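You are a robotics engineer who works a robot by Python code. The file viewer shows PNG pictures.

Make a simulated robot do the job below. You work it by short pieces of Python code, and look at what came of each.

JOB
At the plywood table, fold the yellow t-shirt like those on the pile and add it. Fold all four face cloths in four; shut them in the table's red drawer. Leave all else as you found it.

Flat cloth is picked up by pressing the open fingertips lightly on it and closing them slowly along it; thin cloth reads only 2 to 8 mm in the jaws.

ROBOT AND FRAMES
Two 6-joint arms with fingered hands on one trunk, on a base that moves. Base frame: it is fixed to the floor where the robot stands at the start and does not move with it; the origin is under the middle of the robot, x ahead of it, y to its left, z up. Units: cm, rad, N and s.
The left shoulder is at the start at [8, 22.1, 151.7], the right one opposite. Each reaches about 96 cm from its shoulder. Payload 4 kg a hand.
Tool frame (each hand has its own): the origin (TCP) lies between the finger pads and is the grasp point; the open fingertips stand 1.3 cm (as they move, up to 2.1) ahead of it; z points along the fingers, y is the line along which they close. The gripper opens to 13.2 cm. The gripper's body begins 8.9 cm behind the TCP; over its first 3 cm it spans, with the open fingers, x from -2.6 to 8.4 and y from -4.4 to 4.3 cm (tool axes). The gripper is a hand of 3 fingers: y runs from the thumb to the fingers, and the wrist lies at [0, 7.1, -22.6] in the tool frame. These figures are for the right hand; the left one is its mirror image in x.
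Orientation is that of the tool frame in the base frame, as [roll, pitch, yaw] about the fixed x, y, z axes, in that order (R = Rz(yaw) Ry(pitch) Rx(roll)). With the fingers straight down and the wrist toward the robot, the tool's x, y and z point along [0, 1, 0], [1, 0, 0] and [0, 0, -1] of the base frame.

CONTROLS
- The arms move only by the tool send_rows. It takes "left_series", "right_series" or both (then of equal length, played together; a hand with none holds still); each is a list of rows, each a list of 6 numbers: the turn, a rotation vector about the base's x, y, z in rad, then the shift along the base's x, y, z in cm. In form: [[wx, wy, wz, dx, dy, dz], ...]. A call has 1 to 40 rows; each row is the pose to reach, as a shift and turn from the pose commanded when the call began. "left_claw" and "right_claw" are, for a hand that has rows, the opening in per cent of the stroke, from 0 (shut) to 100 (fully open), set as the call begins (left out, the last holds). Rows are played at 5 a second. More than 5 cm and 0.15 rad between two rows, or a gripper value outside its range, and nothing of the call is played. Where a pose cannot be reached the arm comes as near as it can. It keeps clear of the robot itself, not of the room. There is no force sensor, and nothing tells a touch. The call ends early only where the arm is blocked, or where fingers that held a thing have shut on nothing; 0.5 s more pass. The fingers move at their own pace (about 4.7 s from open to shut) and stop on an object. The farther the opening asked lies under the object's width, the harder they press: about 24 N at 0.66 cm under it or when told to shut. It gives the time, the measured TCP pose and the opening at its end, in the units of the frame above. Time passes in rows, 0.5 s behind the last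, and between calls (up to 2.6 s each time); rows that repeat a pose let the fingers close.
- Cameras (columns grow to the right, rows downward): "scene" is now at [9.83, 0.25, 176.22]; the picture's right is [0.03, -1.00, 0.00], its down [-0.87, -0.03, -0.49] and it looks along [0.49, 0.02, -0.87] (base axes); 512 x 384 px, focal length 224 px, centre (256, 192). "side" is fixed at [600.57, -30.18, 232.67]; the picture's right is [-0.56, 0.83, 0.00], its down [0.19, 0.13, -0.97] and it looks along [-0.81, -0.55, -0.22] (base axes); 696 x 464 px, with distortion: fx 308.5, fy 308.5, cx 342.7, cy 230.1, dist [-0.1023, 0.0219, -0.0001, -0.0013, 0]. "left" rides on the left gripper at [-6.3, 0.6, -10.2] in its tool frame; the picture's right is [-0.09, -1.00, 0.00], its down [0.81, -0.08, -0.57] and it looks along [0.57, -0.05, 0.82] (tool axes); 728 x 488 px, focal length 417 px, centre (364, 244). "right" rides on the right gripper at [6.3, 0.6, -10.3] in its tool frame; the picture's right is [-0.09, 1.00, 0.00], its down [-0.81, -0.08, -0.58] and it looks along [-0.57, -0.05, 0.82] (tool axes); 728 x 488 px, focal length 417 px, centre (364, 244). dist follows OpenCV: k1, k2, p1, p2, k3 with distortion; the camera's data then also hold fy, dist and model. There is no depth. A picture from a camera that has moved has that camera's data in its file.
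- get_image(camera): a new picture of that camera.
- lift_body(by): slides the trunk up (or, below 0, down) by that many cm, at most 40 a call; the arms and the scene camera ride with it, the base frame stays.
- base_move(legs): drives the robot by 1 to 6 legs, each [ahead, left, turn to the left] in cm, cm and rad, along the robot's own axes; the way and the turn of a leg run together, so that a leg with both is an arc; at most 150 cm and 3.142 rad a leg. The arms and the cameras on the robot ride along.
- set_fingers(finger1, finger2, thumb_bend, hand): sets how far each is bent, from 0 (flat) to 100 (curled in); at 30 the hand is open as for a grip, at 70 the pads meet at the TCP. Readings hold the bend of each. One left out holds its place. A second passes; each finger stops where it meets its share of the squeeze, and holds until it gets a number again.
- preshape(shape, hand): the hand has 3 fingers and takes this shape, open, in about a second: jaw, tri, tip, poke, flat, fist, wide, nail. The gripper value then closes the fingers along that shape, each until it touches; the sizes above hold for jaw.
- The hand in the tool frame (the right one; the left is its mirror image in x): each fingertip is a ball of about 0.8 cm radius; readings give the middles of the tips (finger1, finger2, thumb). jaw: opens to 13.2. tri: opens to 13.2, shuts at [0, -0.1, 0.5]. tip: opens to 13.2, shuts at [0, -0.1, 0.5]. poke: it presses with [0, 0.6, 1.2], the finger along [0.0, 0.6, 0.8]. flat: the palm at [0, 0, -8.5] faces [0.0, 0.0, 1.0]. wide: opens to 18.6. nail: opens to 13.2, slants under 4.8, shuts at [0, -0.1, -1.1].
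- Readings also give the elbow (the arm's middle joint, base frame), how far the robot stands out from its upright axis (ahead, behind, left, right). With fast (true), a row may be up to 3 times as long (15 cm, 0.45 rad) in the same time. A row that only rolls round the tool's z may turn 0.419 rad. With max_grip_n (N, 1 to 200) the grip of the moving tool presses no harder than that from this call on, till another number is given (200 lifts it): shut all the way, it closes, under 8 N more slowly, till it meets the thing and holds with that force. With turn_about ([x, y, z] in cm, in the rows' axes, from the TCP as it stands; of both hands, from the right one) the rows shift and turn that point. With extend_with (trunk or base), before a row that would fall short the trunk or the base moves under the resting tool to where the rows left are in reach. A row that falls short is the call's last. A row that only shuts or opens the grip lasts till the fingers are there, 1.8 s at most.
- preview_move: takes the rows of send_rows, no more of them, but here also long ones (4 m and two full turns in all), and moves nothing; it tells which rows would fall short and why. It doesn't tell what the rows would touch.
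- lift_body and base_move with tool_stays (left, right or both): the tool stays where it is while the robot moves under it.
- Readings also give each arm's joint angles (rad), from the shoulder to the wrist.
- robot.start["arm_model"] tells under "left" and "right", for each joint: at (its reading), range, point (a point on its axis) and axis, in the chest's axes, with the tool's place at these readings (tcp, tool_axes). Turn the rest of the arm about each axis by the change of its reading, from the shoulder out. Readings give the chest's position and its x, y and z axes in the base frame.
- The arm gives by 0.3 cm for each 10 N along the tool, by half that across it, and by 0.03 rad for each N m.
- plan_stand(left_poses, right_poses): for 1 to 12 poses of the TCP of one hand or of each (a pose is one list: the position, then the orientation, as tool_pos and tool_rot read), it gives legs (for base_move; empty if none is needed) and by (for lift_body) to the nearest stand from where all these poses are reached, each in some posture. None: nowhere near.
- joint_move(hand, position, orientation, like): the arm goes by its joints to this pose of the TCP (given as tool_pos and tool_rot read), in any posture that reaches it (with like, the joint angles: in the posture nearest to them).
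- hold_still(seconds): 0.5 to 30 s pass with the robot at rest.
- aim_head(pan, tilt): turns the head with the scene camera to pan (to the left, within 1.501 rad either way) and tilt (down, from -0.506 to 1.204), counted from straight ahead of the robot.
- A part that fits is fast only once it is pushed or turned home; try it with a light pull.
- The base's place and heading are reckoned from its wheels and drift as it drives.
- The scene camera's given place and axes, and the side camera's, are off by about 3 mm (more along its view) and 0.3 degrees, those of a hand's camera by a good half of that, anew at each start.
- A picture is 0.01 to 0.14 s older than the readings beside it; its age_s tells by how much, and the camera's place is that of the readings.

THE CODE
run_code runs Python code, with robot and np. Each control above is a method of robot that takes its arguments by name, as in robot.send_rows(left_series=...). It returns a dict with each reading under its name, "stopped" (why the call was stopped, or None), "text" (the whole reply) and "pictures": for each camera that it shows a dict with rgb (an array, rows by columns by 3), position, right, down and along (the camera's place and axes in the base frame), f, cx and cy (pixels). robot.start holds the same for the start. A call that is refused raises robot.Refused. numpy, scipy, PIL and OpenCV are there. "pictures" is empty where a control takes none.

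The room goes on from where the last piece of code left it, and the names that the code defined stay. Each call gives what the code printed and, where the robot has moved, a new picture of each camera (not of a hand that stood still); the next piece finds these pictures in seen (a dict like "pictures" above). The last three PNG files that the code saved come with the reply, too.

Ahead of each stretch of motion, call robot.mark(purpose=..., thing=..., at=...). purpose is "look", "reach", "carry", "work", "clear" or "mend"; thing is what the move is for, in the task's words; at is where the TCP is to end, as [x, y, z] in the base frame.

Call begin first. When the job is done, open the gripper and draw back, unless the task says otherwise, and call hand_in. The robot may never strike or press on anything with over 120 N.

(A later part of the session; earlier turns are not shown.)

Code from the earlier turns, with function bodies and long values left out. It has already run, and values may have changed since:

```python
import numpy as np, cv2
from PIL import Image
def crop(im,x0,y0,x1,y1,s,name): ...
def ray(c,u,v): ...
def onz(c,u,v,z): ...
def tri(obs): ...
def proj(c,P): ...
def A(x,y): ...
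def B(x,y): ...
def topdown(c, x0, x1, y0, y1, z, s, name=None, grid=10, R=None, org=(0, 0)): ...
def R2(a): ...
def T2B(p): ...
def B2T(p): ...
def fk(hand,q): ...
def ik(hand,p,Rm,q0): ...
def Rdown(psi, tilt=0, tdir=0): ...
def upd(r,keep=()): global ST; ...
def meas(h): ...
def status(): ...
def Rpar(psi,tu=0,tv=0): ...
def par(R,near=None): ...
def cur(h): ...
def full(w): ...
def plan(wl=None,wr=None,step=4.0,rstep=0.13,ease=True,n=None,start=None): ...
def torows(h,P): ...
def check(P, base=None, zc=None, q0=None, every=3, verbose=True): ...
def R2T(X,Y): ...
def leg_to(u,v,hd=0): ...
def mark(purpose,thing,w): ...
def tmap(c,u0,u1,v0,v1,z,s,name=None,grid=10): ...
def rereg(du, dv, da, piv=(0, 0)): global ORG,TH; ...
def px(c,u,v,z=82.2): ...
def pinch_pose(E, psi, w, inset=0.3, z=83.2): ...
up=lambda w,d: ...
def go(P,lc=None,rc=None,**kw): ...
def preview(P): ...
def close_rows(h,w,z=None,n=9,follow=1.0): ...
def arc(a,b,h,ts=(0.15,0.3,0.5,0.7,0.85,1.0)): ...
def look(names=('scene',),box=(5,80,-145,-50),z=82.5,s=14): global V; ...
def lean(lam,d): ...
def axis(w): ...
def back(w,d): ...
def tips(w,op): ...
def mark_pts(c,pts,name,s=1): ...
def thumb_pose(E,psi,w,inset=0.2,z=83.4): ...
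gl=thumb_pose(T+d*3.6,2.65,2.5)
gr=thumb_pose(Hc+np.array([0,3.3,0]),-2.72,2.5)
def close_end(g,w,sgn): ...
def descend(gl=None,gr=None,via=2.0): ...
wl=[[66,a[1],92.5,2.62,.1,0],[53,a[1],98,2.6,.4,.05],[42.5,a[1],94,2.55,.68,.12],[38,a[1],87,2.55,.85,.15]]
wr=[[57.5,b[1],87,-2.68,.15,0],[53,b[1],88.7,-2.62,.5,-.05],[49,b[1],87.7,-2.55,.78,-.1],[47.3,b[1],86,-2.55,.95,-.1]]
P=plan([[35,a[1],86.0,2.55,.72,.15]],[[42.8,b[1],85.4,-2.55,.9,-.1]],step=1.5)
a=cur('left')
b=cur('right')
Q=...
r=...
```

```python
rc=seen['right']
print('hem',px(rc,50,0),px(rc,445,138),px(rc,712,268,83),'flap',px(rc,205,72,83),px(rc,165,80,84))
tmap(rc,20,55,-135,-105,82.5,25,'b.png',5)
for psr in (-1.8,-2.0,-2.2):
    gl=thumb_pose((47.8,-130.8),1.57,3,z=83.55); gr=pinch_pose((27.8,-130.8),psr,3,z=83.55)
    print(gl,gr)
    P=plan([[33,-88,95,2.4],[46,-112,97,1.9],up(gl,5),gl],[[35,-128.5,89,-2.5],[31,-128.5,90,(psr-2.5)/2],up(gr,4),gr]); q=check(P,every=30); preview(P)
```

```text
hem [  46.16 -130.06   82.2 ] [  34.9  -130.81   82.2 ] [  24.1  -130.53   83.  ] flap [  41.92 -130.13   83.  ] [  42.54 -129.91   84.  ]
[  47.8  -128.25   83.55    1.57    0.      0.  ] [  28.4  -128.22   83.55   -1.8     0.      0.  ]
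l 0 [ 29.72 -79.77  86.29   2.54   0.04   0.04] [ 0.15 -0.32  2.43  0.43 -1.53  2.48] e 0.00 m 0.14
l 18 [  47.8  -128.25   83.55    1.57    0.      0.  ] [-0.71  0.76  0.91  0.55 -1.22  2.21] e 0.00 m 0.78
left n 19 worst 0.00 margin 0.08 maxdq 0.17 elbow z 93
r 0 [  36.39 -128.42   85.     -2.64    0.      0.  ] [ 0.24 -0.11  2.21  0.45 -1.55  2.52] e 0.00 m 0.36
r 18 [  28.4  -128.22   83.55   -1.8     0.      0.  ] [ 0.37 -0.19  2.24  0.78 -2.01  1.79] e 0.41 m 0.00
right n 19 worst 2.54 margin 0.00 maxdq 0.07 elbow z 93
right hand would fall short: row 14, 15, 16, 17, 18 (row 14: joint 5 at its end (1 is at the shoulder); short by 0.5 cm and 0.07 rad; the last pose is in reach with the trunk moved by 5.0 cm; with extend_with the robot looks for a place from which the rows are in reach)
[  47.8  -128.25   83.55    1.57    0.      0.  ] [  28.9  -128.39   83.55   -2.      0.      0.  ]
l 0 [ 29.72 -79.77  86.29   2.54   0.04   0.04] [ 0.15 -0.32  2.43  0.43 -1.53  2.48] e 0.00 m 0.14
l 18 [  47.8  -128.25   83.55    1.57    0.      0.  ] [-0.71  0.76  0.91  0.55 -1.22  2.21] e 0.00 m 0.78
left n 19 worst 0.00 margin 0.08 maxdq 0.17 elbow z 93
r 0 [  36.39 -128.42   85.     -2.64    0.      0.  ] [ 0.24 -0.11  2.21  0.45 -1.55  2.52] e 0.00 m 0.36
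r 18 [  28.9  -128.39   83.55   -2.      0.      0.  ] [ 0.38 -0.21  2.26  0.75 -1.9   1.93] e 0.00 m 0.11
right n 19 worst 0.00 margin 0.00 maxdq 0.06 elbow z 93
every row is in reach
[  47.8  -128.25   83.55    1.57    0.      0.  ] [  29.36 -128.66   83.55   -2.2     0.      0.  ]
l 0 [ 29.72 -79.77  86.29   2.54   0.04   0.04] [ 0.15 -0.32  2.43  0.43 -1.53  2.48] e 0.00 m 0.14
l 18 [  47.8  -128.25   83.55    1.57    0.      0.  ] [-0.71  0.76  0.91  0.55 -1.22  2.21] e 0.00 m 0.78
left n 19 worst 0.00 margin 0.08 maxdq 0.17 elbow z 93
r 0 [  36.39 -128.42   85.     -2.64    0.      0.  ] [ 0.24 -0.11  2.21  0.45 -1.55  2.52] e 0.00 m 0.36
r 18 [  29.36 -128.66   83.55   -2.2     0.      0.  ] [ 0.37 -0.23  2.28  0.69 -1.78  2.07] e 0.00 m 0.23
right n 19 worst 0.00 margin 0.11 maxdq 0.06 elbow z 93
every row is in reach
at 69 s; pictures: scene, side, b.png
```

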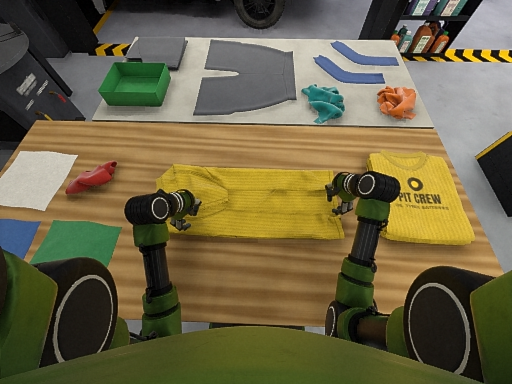

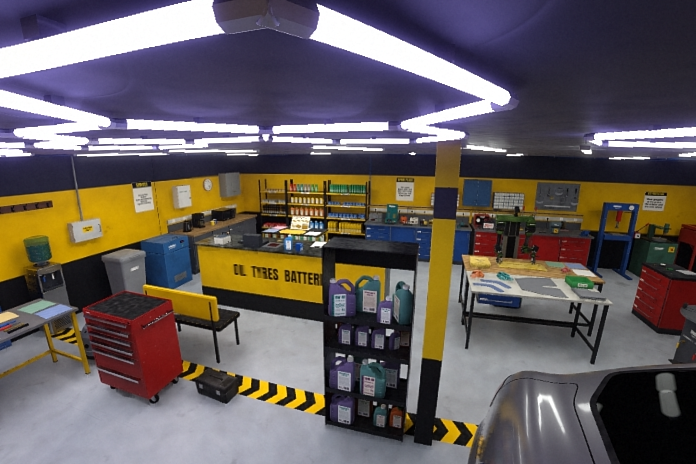

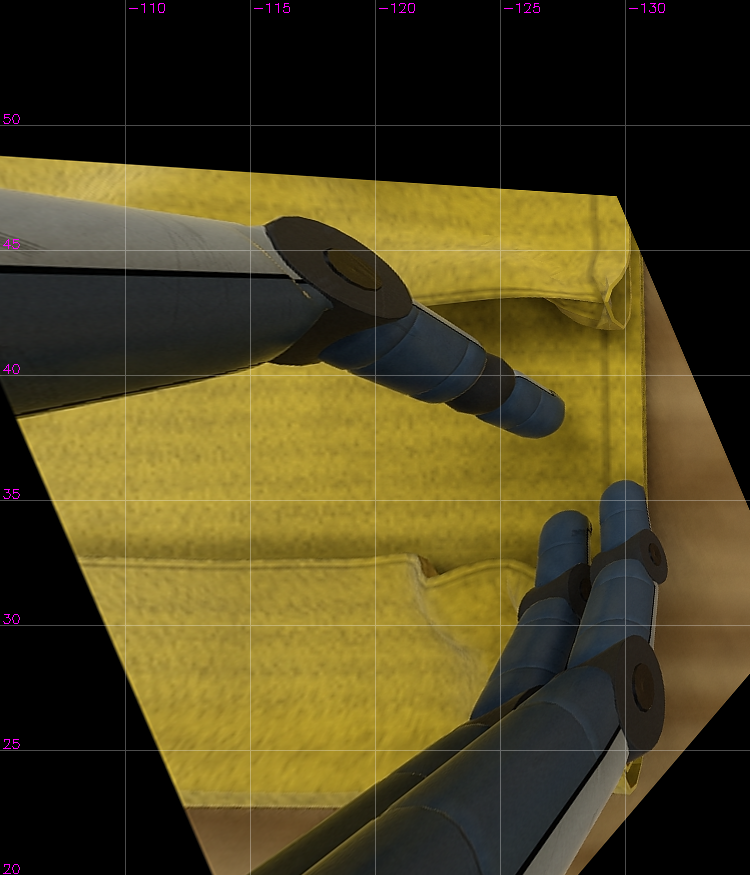

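```python
gl=thumb_pose((48.0,-130.8),1.57,3,inset=.3,z=83.6); gr=pinch_pose((27.3,-130.8),-2.0,3,inset=.4,z=83.6)
Pa=plan([[33,-88,95,2.4],[46,-112,97,1.9],up(gl,5)],[[35,-128.5,88,-2.55],[31,-128.5,89,-2.3],np.r_[gr[:2],87.5,-2.1]]); q=check(Pa,verbose=False)
a=close_end(gl,3,1); b=close_end(gr,3,-1); print(a,b)
wl=[[a[0],-125,90,1.57,0,-.1],[a[0],-117,97.5,1.57,0,-.35]]
wr=[[b[0],-125,90,-2.05,0.08,-.1],[b[0],-117,97.5,-2.05,0.15,-.4]]
Pb=plan(wl,wr,start={'left':a,'right':b},step=3); q=check(Pb,q0=q,every=3)
st={h:A[-1]+[0,40,0,0,0,0] for h,A in Pb.items()}
wl=[[a[0],-72,92,1.57,0,-.55],[a[0],-69.5,87.5,1.57,0,-.6]]
wr=[[b[0],-72,92,-2.0,0.1,-.65],[b[0],-69.5,87.5,-2.0,0.1,-.75]]
Pc=plan(wl,wr,start=st,step=3); q=check(Pc,q0=q,base=(-8.1,-62.4,0),every=2)
def skel(h,q,base,zc):
    p,R,pts=fk(h,q); Rb=R2(base[2]); f=lambda x: np.r_[Rb@(x[:2]+[.25,0])+base[:2],x[2]+zc]
    return np.array([f(pts[1]),f(pts[3]),f(pts[5]),f(p-R[:,2]*12),f(p)])
def gap(q,base,zc):
    A=skel('left',q['left'],np.array(base),zc); Bk=skel('right',q['right'],np.array(base),zc)
    s=lambda K: np.vstack([np.linspace(K[i],K[i+1],12) for i in range(4)])
    return np.linalg.norm(s(A)[:,None]-s(Bk)[None],axis=2).min(),A,Bk
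print(gap(q,(-8.1,-62.4,0),131.1))
```

```text
left n 18 worst 0.00 margin 0.08 maxdq 0.16 elbow z 93
right n 18 worst 0.00 margin 0.07 maxdq 0.04 elbow z 93
[  48.   -126.8    83.6     1.57    0.      0.  ] [  29.01 -127.07   83.6    -2.      0.      0.  ]
l 0 [  48.   -126.68   84.58    1.57    0.     -0.01] [-0.68  0.72  1.01  0.56 -1.28  2.21] e 0.00 m 0.73
l 3 [  48.   -123.89   91.88    1.57    0.     -0.15] [-0.6   0.64  1.33  0.67 -1.44  2.27] e 0.00 m 0.57
l 6 [  48.   -117.88   97.03    1.57    0.     -0.33] [-0.46  0.54  1.59  0.88 -1.53  2.28] e 0.00 m 0.48
l 7 [  48.   -117.     97.5     1.57    0.     -0.35] [-0.43  0.53  1.62  0.91 -1.54  2.28] e 0.00 m 0.47
left n 8 worst 0.00 margin 0.47 maxdq 0.12 elbow z 101
r 0 [  29.01 -126.91   84.58   -2.01    0.01   -0.01] [ 0.32 -0.22  2.3   0.73 -1.88  1.98] e 0.00 m 0.13
r 3 [  29.01 -123.82   91.88   -2.05    0.1    -0.15] [ 0.09 -0.2   2.53  0.54 -1.9   2.19] e 0.00 m 0.03
r 6 [  29.01 -117.86   97.03   -2.05    0.15   -0.37] [-0.38 -0.05  2.57  0.1  -2.01  2.39] e 0.99 m 0.00
r 7 [  29.01 -117.     97.5    -2.05    0.15   -0.4 ] [-0.44 -0.05  2.57  0.03 -2.01  2.4 ] e 1.03 m 0.00
right n 8 worst 1.12 margin 0.00 maxdq 0.18 elbow z 93
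l 0 [ 48.   -76.37  96.95   1.57   0.    -0.38] [-0.41  0.51  1.63  0.94 -1.52  2.25] e 0.00 m 0.48
l 2 [ 48.   -73.46  93.92   1.57   0.    -0.5 ] [-0.32  0.41  1.63  1.1  -1.47  2.12] e 0.00 m 0.54
l 4 [ 48.   -70.62  89.76   1.57   0.    -0.58] [-0.24  0.34  1.57  1.22 -1.45  1.96] e 0.00 m 0.56
l 6 [ 48.   -69.5   87.5    1.57   0.    -0.6 ] [-0.22  0.31  1.52  1.25 -1.44  1.89] e 0.00 m 0.56
left n 7 worst 0.00 margin 0.48 maxdq 0.09 elbow z 97
r 0 [ 29.01 -76.37  96.95  -2.04   0.14  -0.43] [-0.48 -0.06  2.56 -0.01 -2.01  2.4 ] e 0.82 m 0.00
r 2 [ 29.01 -73.46  93.92  -2.01   0.11  -0.58] [-0.65 -0.02  2.39 -0.18 -2.01  2.43] e 0.49 m 0.00
r 4 [ 29.01 -70.62  89.76  -2.     0.1   -0.71] [-0.78 -0.    2.2  -0.31 -1.95  2.5 ] e 0.00 m 0.06
r 6 [ 29.01 -69.5   87.5   -2.     0.1   -0.75] [-0.82 -0.    2.11 -0.34 -1.9   2.54] e 0.00 m 0.11
right n 7 worst 0.82 margin 0.00 maxdq 0.10 elbow z 93
(np.float64(14.0402889130049), array([[ -0.08, -40.35, 131.13],
       [ 14.82, -43.61,  96.66],
       [ 48.  , -50.92, 102.1 ],
       [ 48.  , -62.72,  97.37],
       [ 48.  , -69.5 ,  87.47]]), array([[ -0.08, -84.52, 131.12],
       [  2.48, -81.83,  93.61],
       [ 23.79, -58.95, 107.97],
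       [ 27.92, -61.33,  96.2 ],
       [ 29.01, -69.5 ,  87.47]]))
at 69 s; pictures: none, as the robot has not moved
```

```python
mark('reach','yellow t-shirt',gl)
r=upd(robot.lift_body(by=4.5))
Pa=plan([[34,-88,95,2.4],[46,-112,96,1.9],up(gl,5)],[[35,-128.5,90,-2.55],[31,-128.5,90,-2.25],up(gr,5)]); q=check(Pa,verbose=False)
if preview(Pa): r=go(Pa,lc=3/.132,rc=3/.132)
status()
```

```text
left n 17 worst 0.00 margin 0.15 maxdq 0.17 elbow z 98
right n 17 worst 0.00 margin 0.09 maxdq 0.05 elbow z 98
every row is in reach
t 74.8 base(T) [  -8.13 -102.36] -0.001 chest z 135.64
left T [  47.99 -128.11   88.7 ] psi 1.57 tilt [-0. -0.] w 2.92 dz cmd 0.10 q [-0.69  0.76  0.94  0.55 -1.25  2.21]
right T [  28.36 -128.28   88.76] psi -2.00 tilt [0. 0.] w 3.05 dz cmd 0.16 q [ 0.37 -0.22  2.29  0.75 -1.91  1.95]
at 75 s; pictures: scene, right, left, side
```

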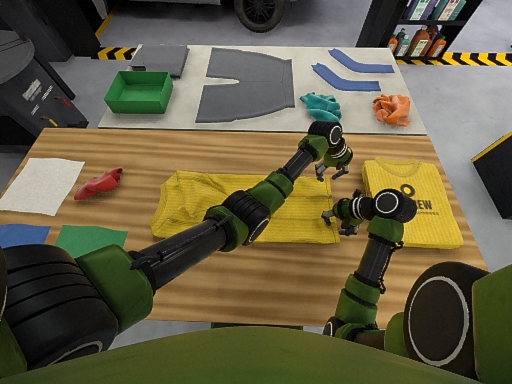

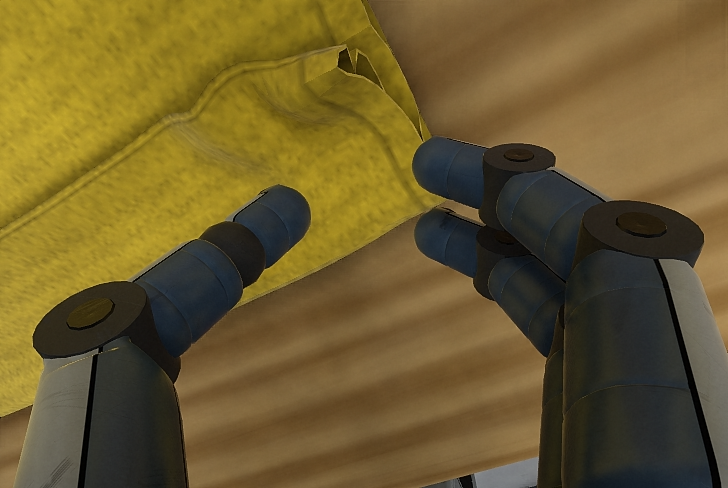

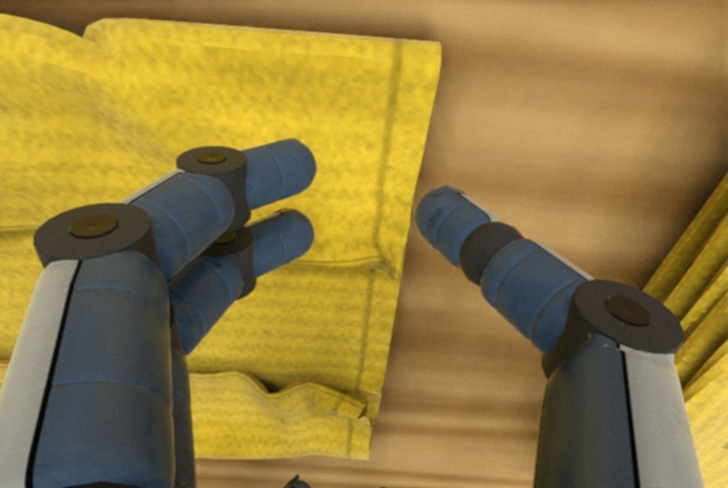

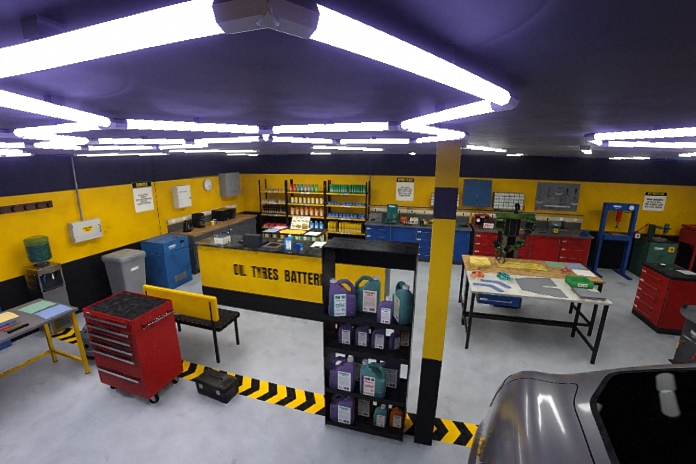

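```python
lc,rc=seen['left'],seen['right']
print(px(lc,440,43,82.8),px(lc,422,160,82.4),px(lc,369,458,82.8),'|',px(rc,366,0,82.2),px(rc,428,135,82.2),px(rc,422,138,83))
e1=px(lc,422,160,82.4); e2=px(rc,428,135,82.2)
gl=thumb_pose((48.0,e1[1]),1.57,3,inset=.3,z=83.6); gr=pinch_pose((27.3,e2[1]),-2.0,3,inset=.5,z=83.6); print(gl,gr)
r=go(descend(gl,gr)); status()
if not r['bad']:
    r=go({'left':close_rows('left',3,n=8,follow=-1),'right':close_rows('right',3,n=8,follow=1)},lc=0,rc=0); status()
```

```text
[  51.95 -130.44   82.8 ] [  47.34 -130.66   82.4 ] [  23.6  -130.84   82.8 ] | [  32.66 -130.74   82.2 ] [  27.17 -130.56   82.2 ] [  27.5  -130.34   83.  ]
[  48.   -128.01   83.6     1.57    0.      0.  ] [  28.49 -127.97   83.6    -2.      0.      0.  ]
t 76.2 base(T) [  -8.13 -102.36] -0.001 chest z 135.66
left T [  48.   -127.96   83.87] psi 1.57 tilt [-0.   -0.01] w 2.94 dz cmd 0.27 q [-0.69  0.77  0.77  0.59 -1.12  2.12]
right T [  28.37 -127.92   83.85] psi -2.00 tilt [0. 0.] w 3.08 dz cmd 0.25 q [ 0.36 -0.26  2.18  0.72 -1.79  1.85]
t 78.5 base(T) [  -8.13 -102.36] -0.001 chest z 135.64
left T [  48.07 -126.59   83.89] psi 1.57 tilt [-0.   -0.01] w 0.0 dz cmd 0.29 q [-0.68  0.73  0.84  0.58 -1.16  2.13]
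right T [  29.02 -126.69   83.83] psi -2.00 tilt [0. 0.] w 0.0 dz cmd 0.23 q [ 0.31 -0.26  2.17  0.71 -1.76  1.89]
at 79 s; pictures: scene, right, left, side
```

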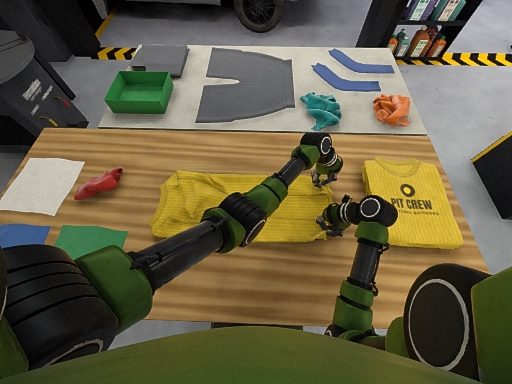

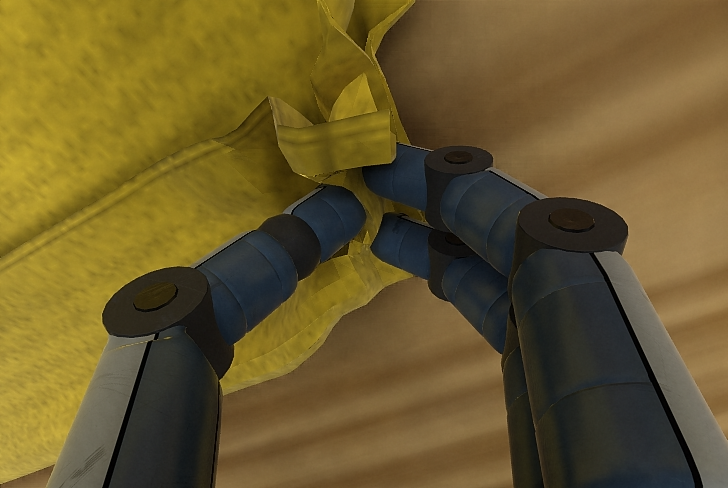

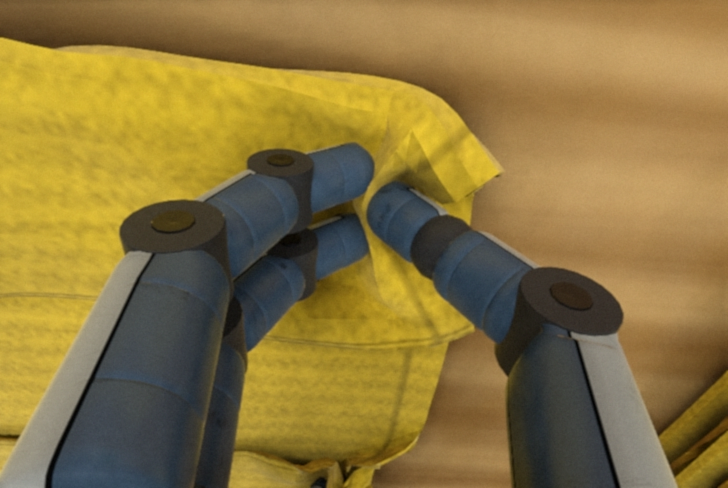

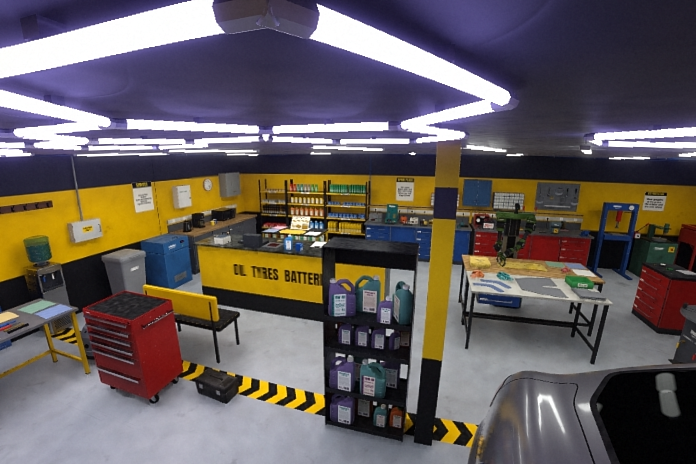

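```python
a=cur('left'); b=cur('right')
wl=[[a[0],-124.5,90,1.57,0,-.1],[a[0],-118,97,1.57,0,-.35]]
wr=[[b[0],-124.5,90,-2.05,0.08,-.1],[b[0],-118,97,-2.05,0.12,-.38]]
P=plan(wl,wr,step=3); mark('work','yellow t-shirt',[48,-69.5,87])
if preview(P): r=go(P)
status()
```

```text
every row is in reach
t 81.5 base(T) [  -8.13 -102.36] -0.001 chest z 135.64
left T [  47.98 -117.95   97.05] psi 1.58 tilt [-0.01 -0.35] w 0.0 dz cmd 0.05 q [-0.45  0.49  1.53  0.9  -1.45  2.19]
right T [  28.99 -117.94   97.16] psi -2.05 tilt [ 0.12 -0.38] w 0.0 dz cmd 0.16 q [-0.38 -0.14  2.52  0.1  -1.89  2.38]
at 82 s; pictures: scene, right, left, side
```

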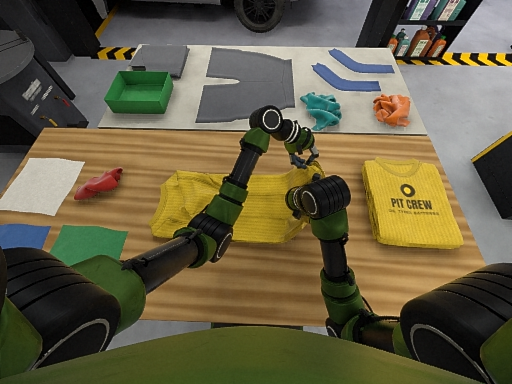

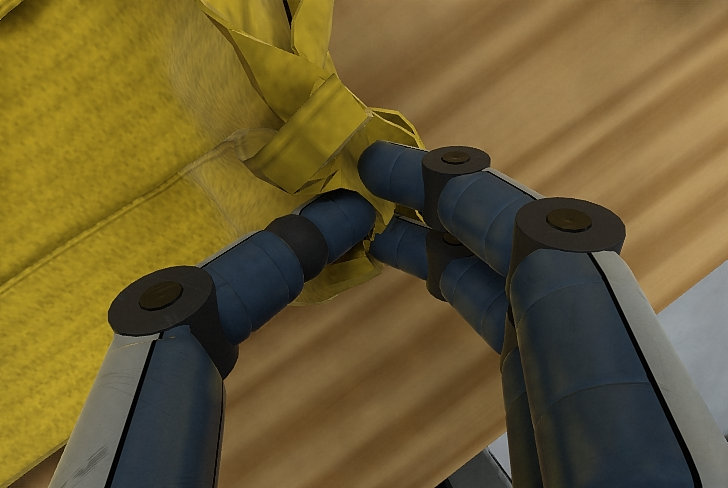

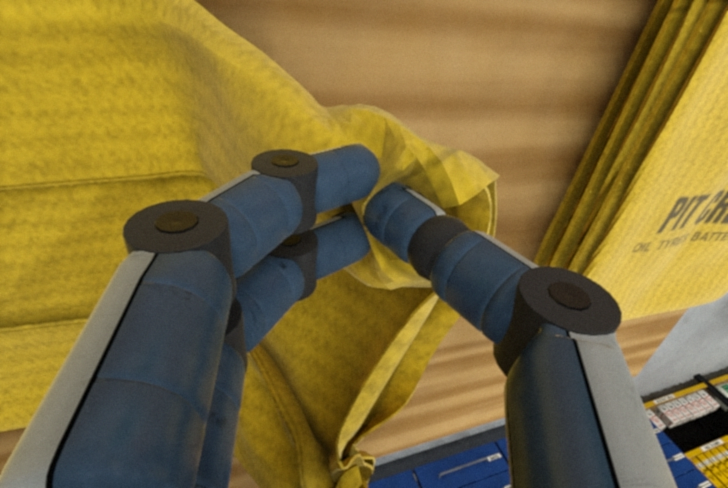

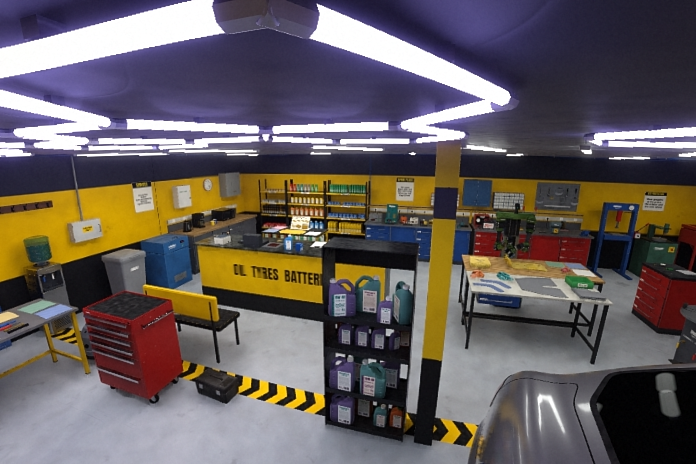

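```python
r=upd(robot.base_move(legs=[[0,40,0]])); status(); look(box=(10,80,-125,-35))
```

```text
t 84.5 base(T) [ -8.72 -63.2 ] -0.004 chest z 135.64
left T [ 47.79 -78.85  97.1 ] psi 1.58 tilt [-0.01 -0.35] w 0.0 dz cmd 0.00 q [-0.45  0.49  1.53  0.9  -1.45  2.2 ]
right T [ 28.79 -78.8   97.16] psi -2.05 tilt [ 0.12 -0.38] w 0.0 dz cmd 0.00 q [-0.38 -0.14  2.52  0.1  -1.89  2.38]
at 85 s; pictures: scene, right, left, side, a.png
```

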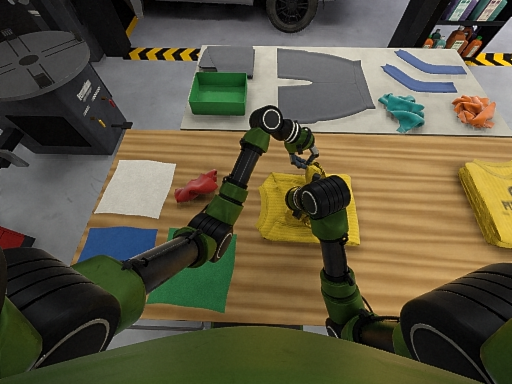

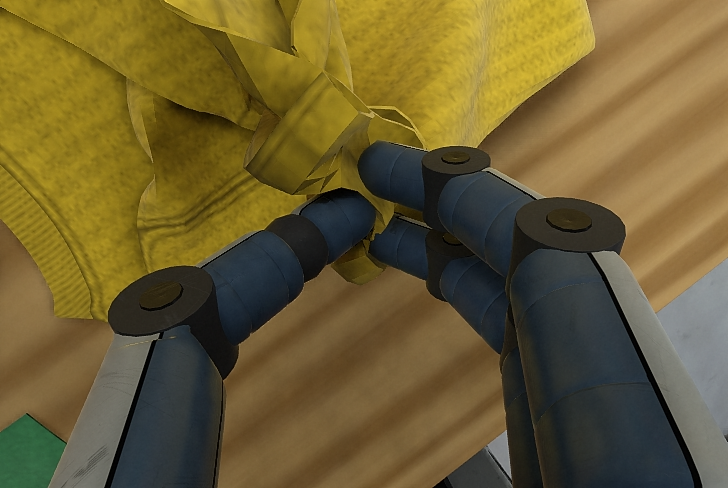

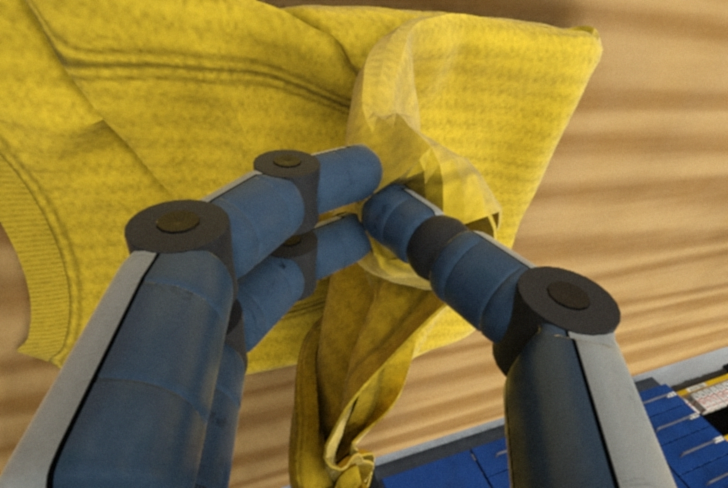

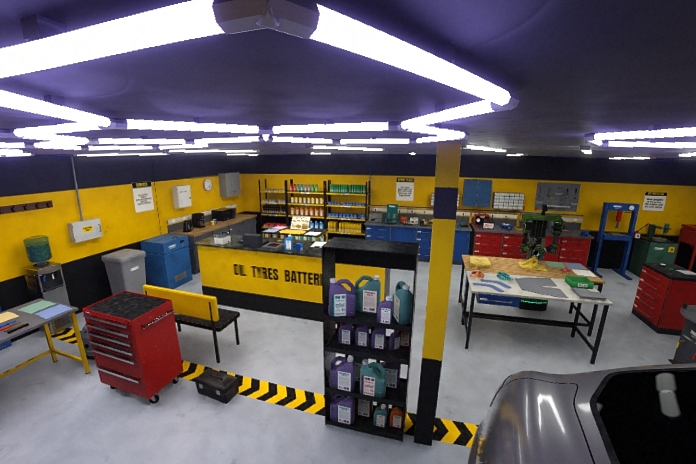

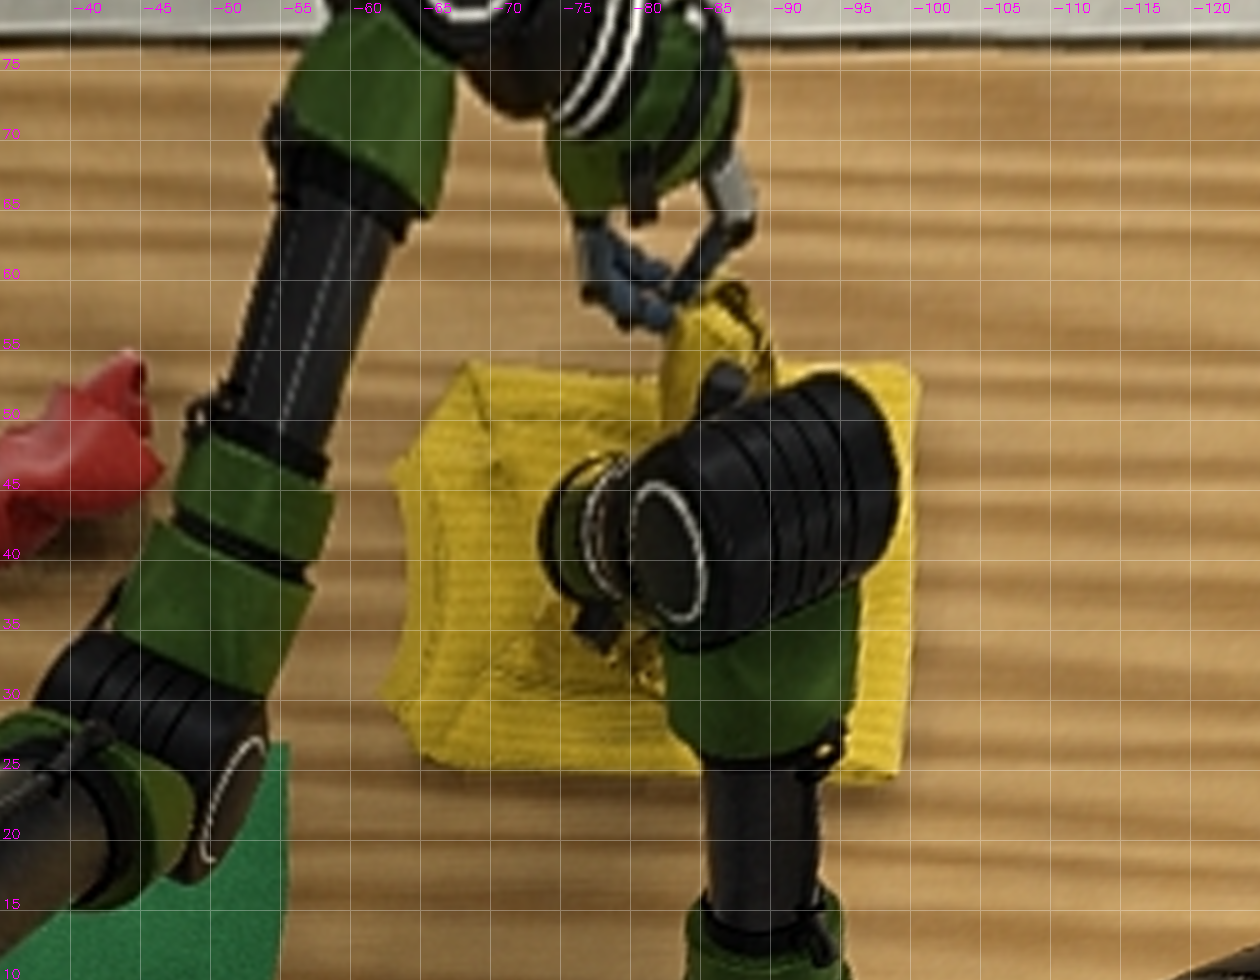

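```python
a=cur('left'); b=cur('right')
wl=[[48,-74.5,92.5,1.57,0,-.55],[48,-70.8,87,1.57,0,-.7]]
wr=[[28.8,-75,92.5,-2.0,0.1,-.6],[28.8,-71.8,87,-2.0,0.1,-.72]]
P=plan(wl,wr,step=2.5); q=check(P,verbose=False); print(gap(q,(-8.7,-63.2,0),135.6))
if preview(P): r=go(P)
status(); look(box=(10,80,-125,-35))
```

```text
left n 8 worst 0.00 margin 0.57 maxdq 0.09 elbow z 101
right n 8 worst 0.00 margin 0.08 maxdq 0.09 elbow z 98
(np.float64(16.262531509276695), array([[ -0.68, -41.15, 135.63],
       [ 14.22, -44.03, 101.13],
       [ 47.97, -50.62,  99.66],
       [ 48.02, -62.83,  96.14],
       [ 48.05, -70.57,  86.96]]), array([[ -0.68, -85.32, 135.62],
       [ -0.03, -84.74,  97.94],
       [ 23.6 , -61.74, 107.77],
       [ 27.73, -63.75,  95.93],
       [ 28.86, -71.65,  86.96]]))
every row is in reach
t 89.3 base(T) [ -8.72 -63.2 ] -0.004 chest z 135.64
left T [ 47.99 -70.8   86.97] psi 1.57 tilt [ 0.  -0.7] w 0.0 dz cmd -0.03 q [-0.19  0.3   1.34  1.38 -1.39  1.68]
right T [ 28.76 -71.81  86.97] psi -2.00 tilt [ 0.1  -0.71] w 0.0 dz cmd -0.03 q [-0.78 -0.08  2.06 -0.29 -1.74  2.56]
at 89 s; pictures: scene, right, left, side, a.png
```

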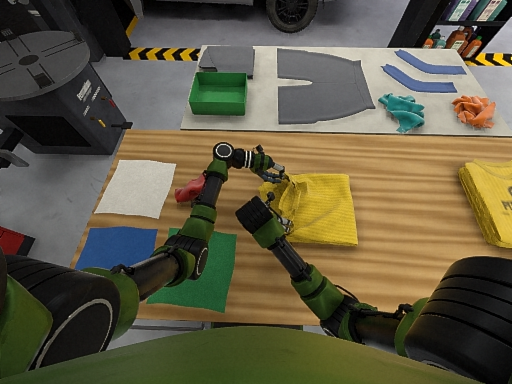

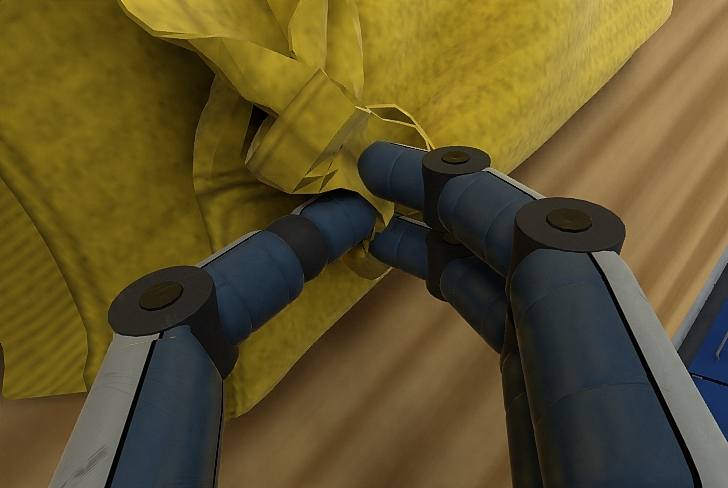

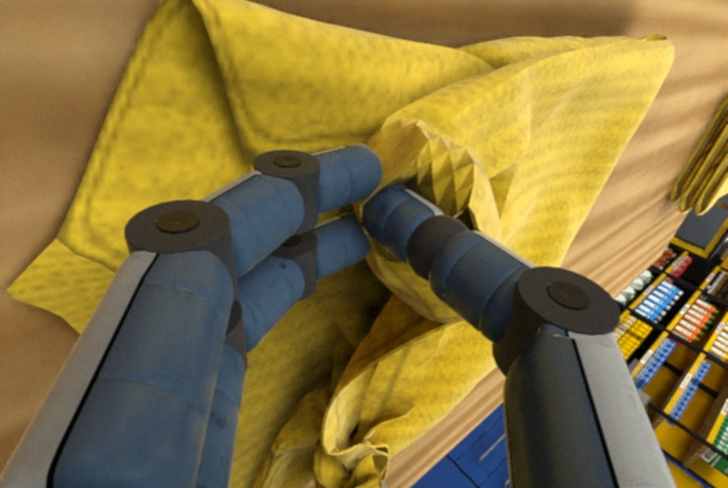

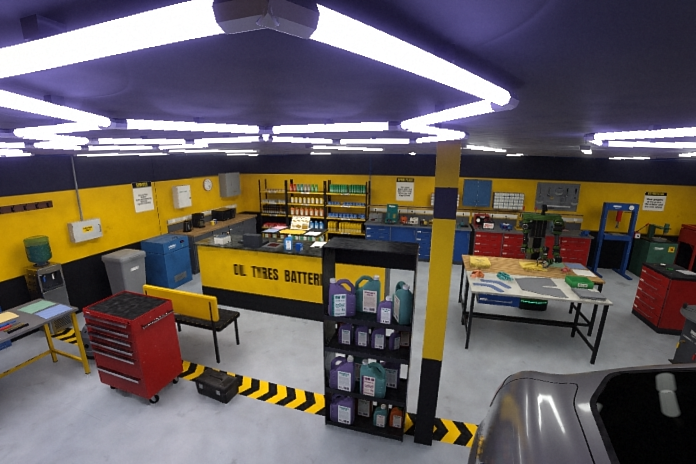

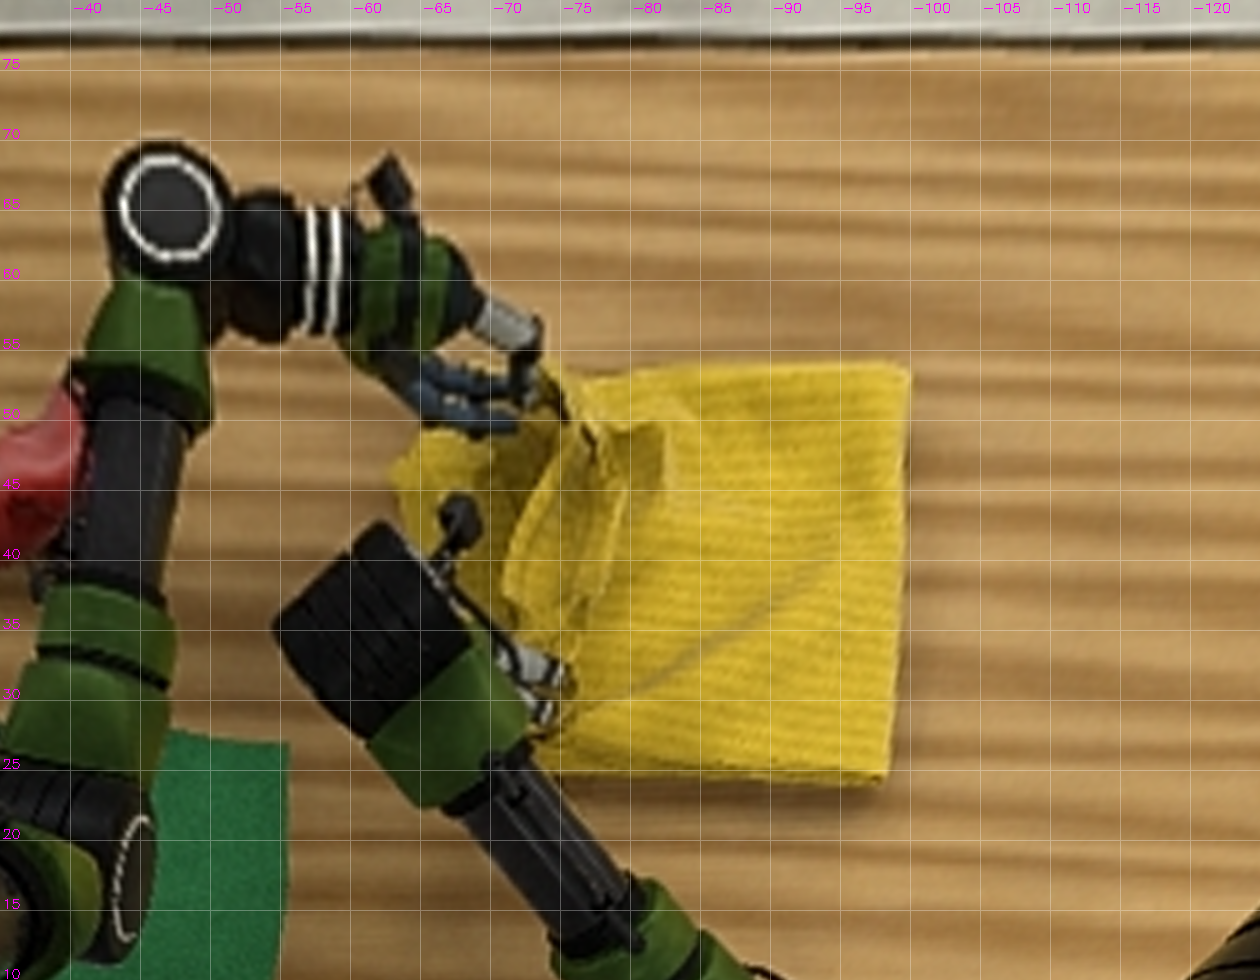

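```python
P=plan([[48.3,-66.2,86.2,1.57,0,-.75]],[[28.5,-69.8,86.2,-2.0,0.1,-.8]],step=1.5)
if preview(P): r=go(P)
status(); look(box=(10,80,-125,-35))
```

```text
every row is in reach
t 93.0 base(T) [ -8.72 -63.2 ] -0.004 chest z 135.65
left T [ 48.31 -66.19  86.17] psi 1.57 tilt [-0.   -0.75] w 0.0 dz cmd -0.03 q [-0.09  0.3   1.3   1.44 -1.49  1.61]
right T [ 28.53 -69.86  86.15] psi -2.00 tilt [ 0.1 -0.8] w 0.0 dz cmd -0.05 q [-0.85 -0.03  1.95 -0.37 -1.76  2.61]
at 93 s; pictures: scene, right, left, side, a.png
```

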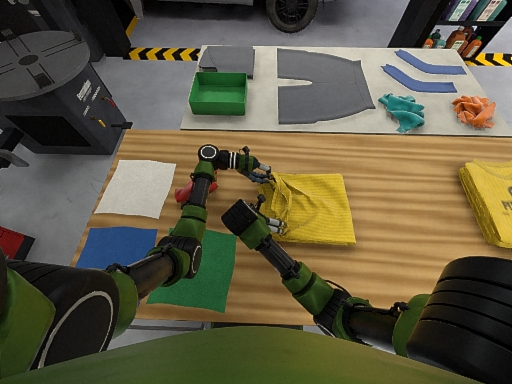

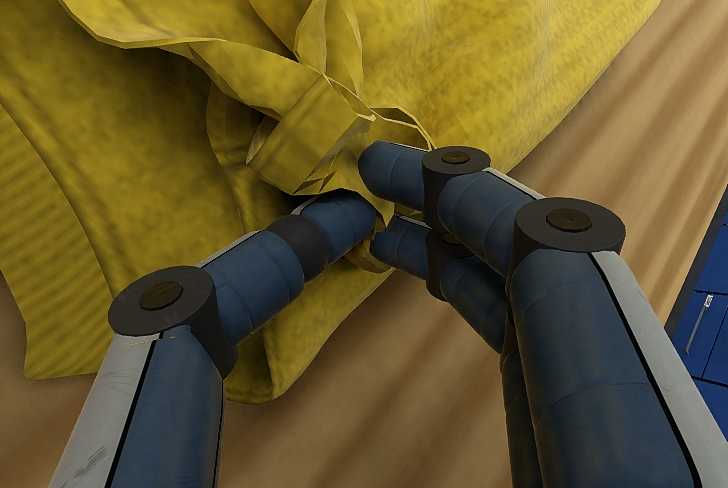

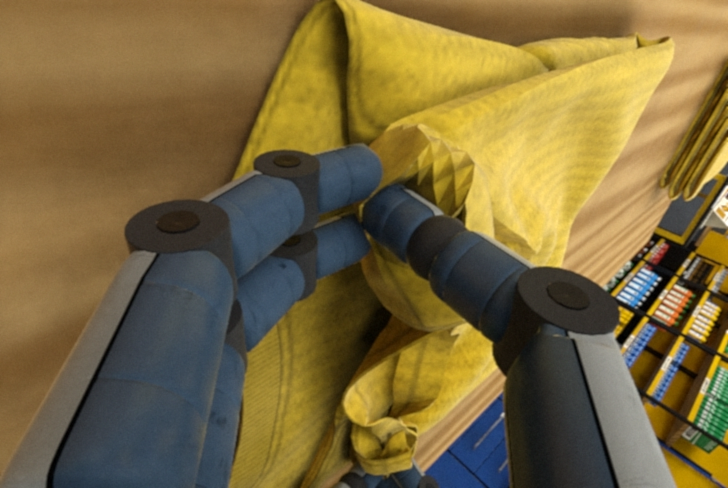

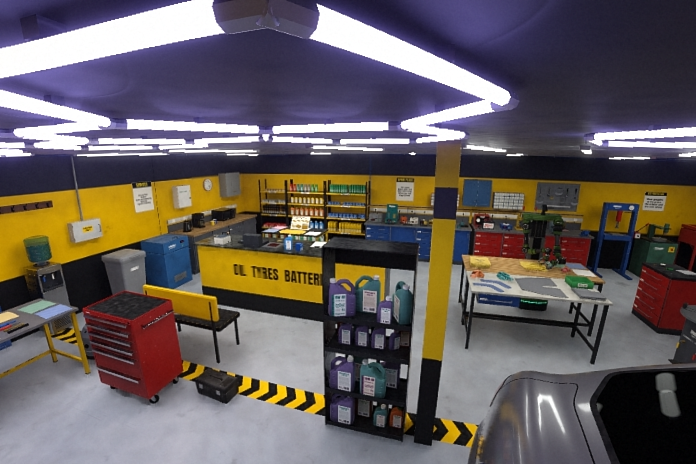

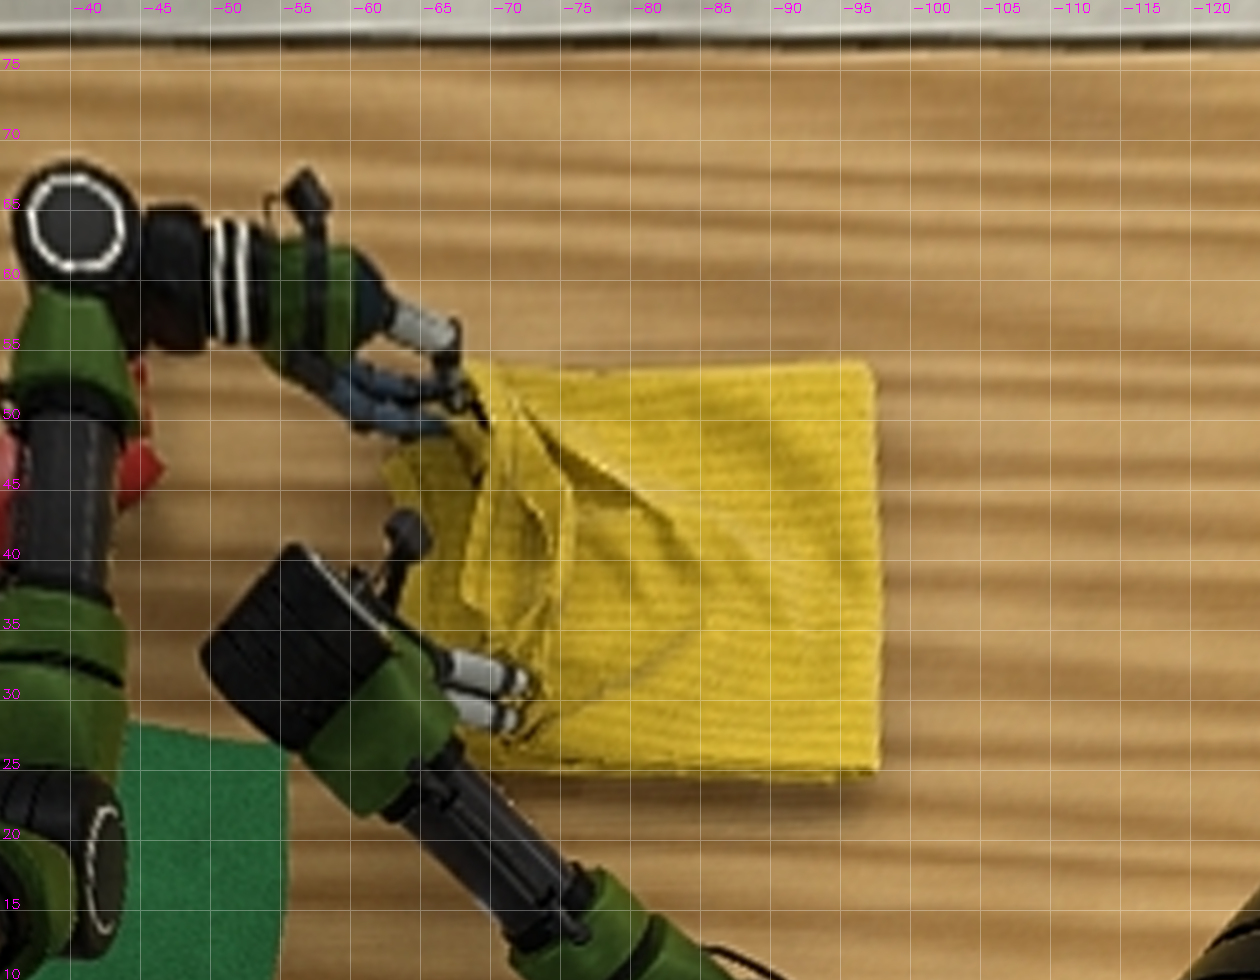

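```python
a=cur('left'); b=cur('right')
mark('clear','yellow t-shirt',[48,-60,90])
Q=plan([[a[0],-65.7,86.2,1.57,0,-.6],[a[0],-63.7,85.2,1.57,0,-.3],[a[0],-60.5,84.9,1.57,0,-.1],[a[0],-58.5,91,1.57,0,-.1]],
       [[b[0],-69.2,86.2,-2.0,0.1,-.62],[b[0],-67,85.1,-2.0,0.05,-.3],[b[0],-62.5,84.8,-2.0,0.05,-.1],[b[0],-61.5,91,-2.0,0.1,-.1]],step=1.5)
q=check(Q,verbose=False); print(gap(q,(-8.7,-63.2,0),135.6)[0])
if preview(Q): r=go(Q,lc=21,rc=21)
status(); look(box=(10,80,-125,-35))
```

```text
left n 14 worst 0.00 margin 0.25 maxdq 0.12 elbow z 101
right n 14 worst 0.00 margin 0.27 maxdq 0.12 elbow z 98
14.791923920300947
every row is in reach
t 96.7 base(T) [ -8.72 -63.2 ] -0.004 chest z 135.64
left T [ 48.25 -58.48  90.97] psi 1.57 tilt [ 0.  -0.1] w 2.62 dz cmd -0.03 q [-0.16  0.35  1.65  0.81 -1.76  1.99]
right T [ 28.47 -61.59  90.94] psi -2.00 tilt [ 0.1 -0.1] w 2.78 dz cmd -0.06 q [-0.7  -0.1   2.25  0.17 -1.51  2.69]
at 97 s; pictures: scene, right, left, side, a.png
```

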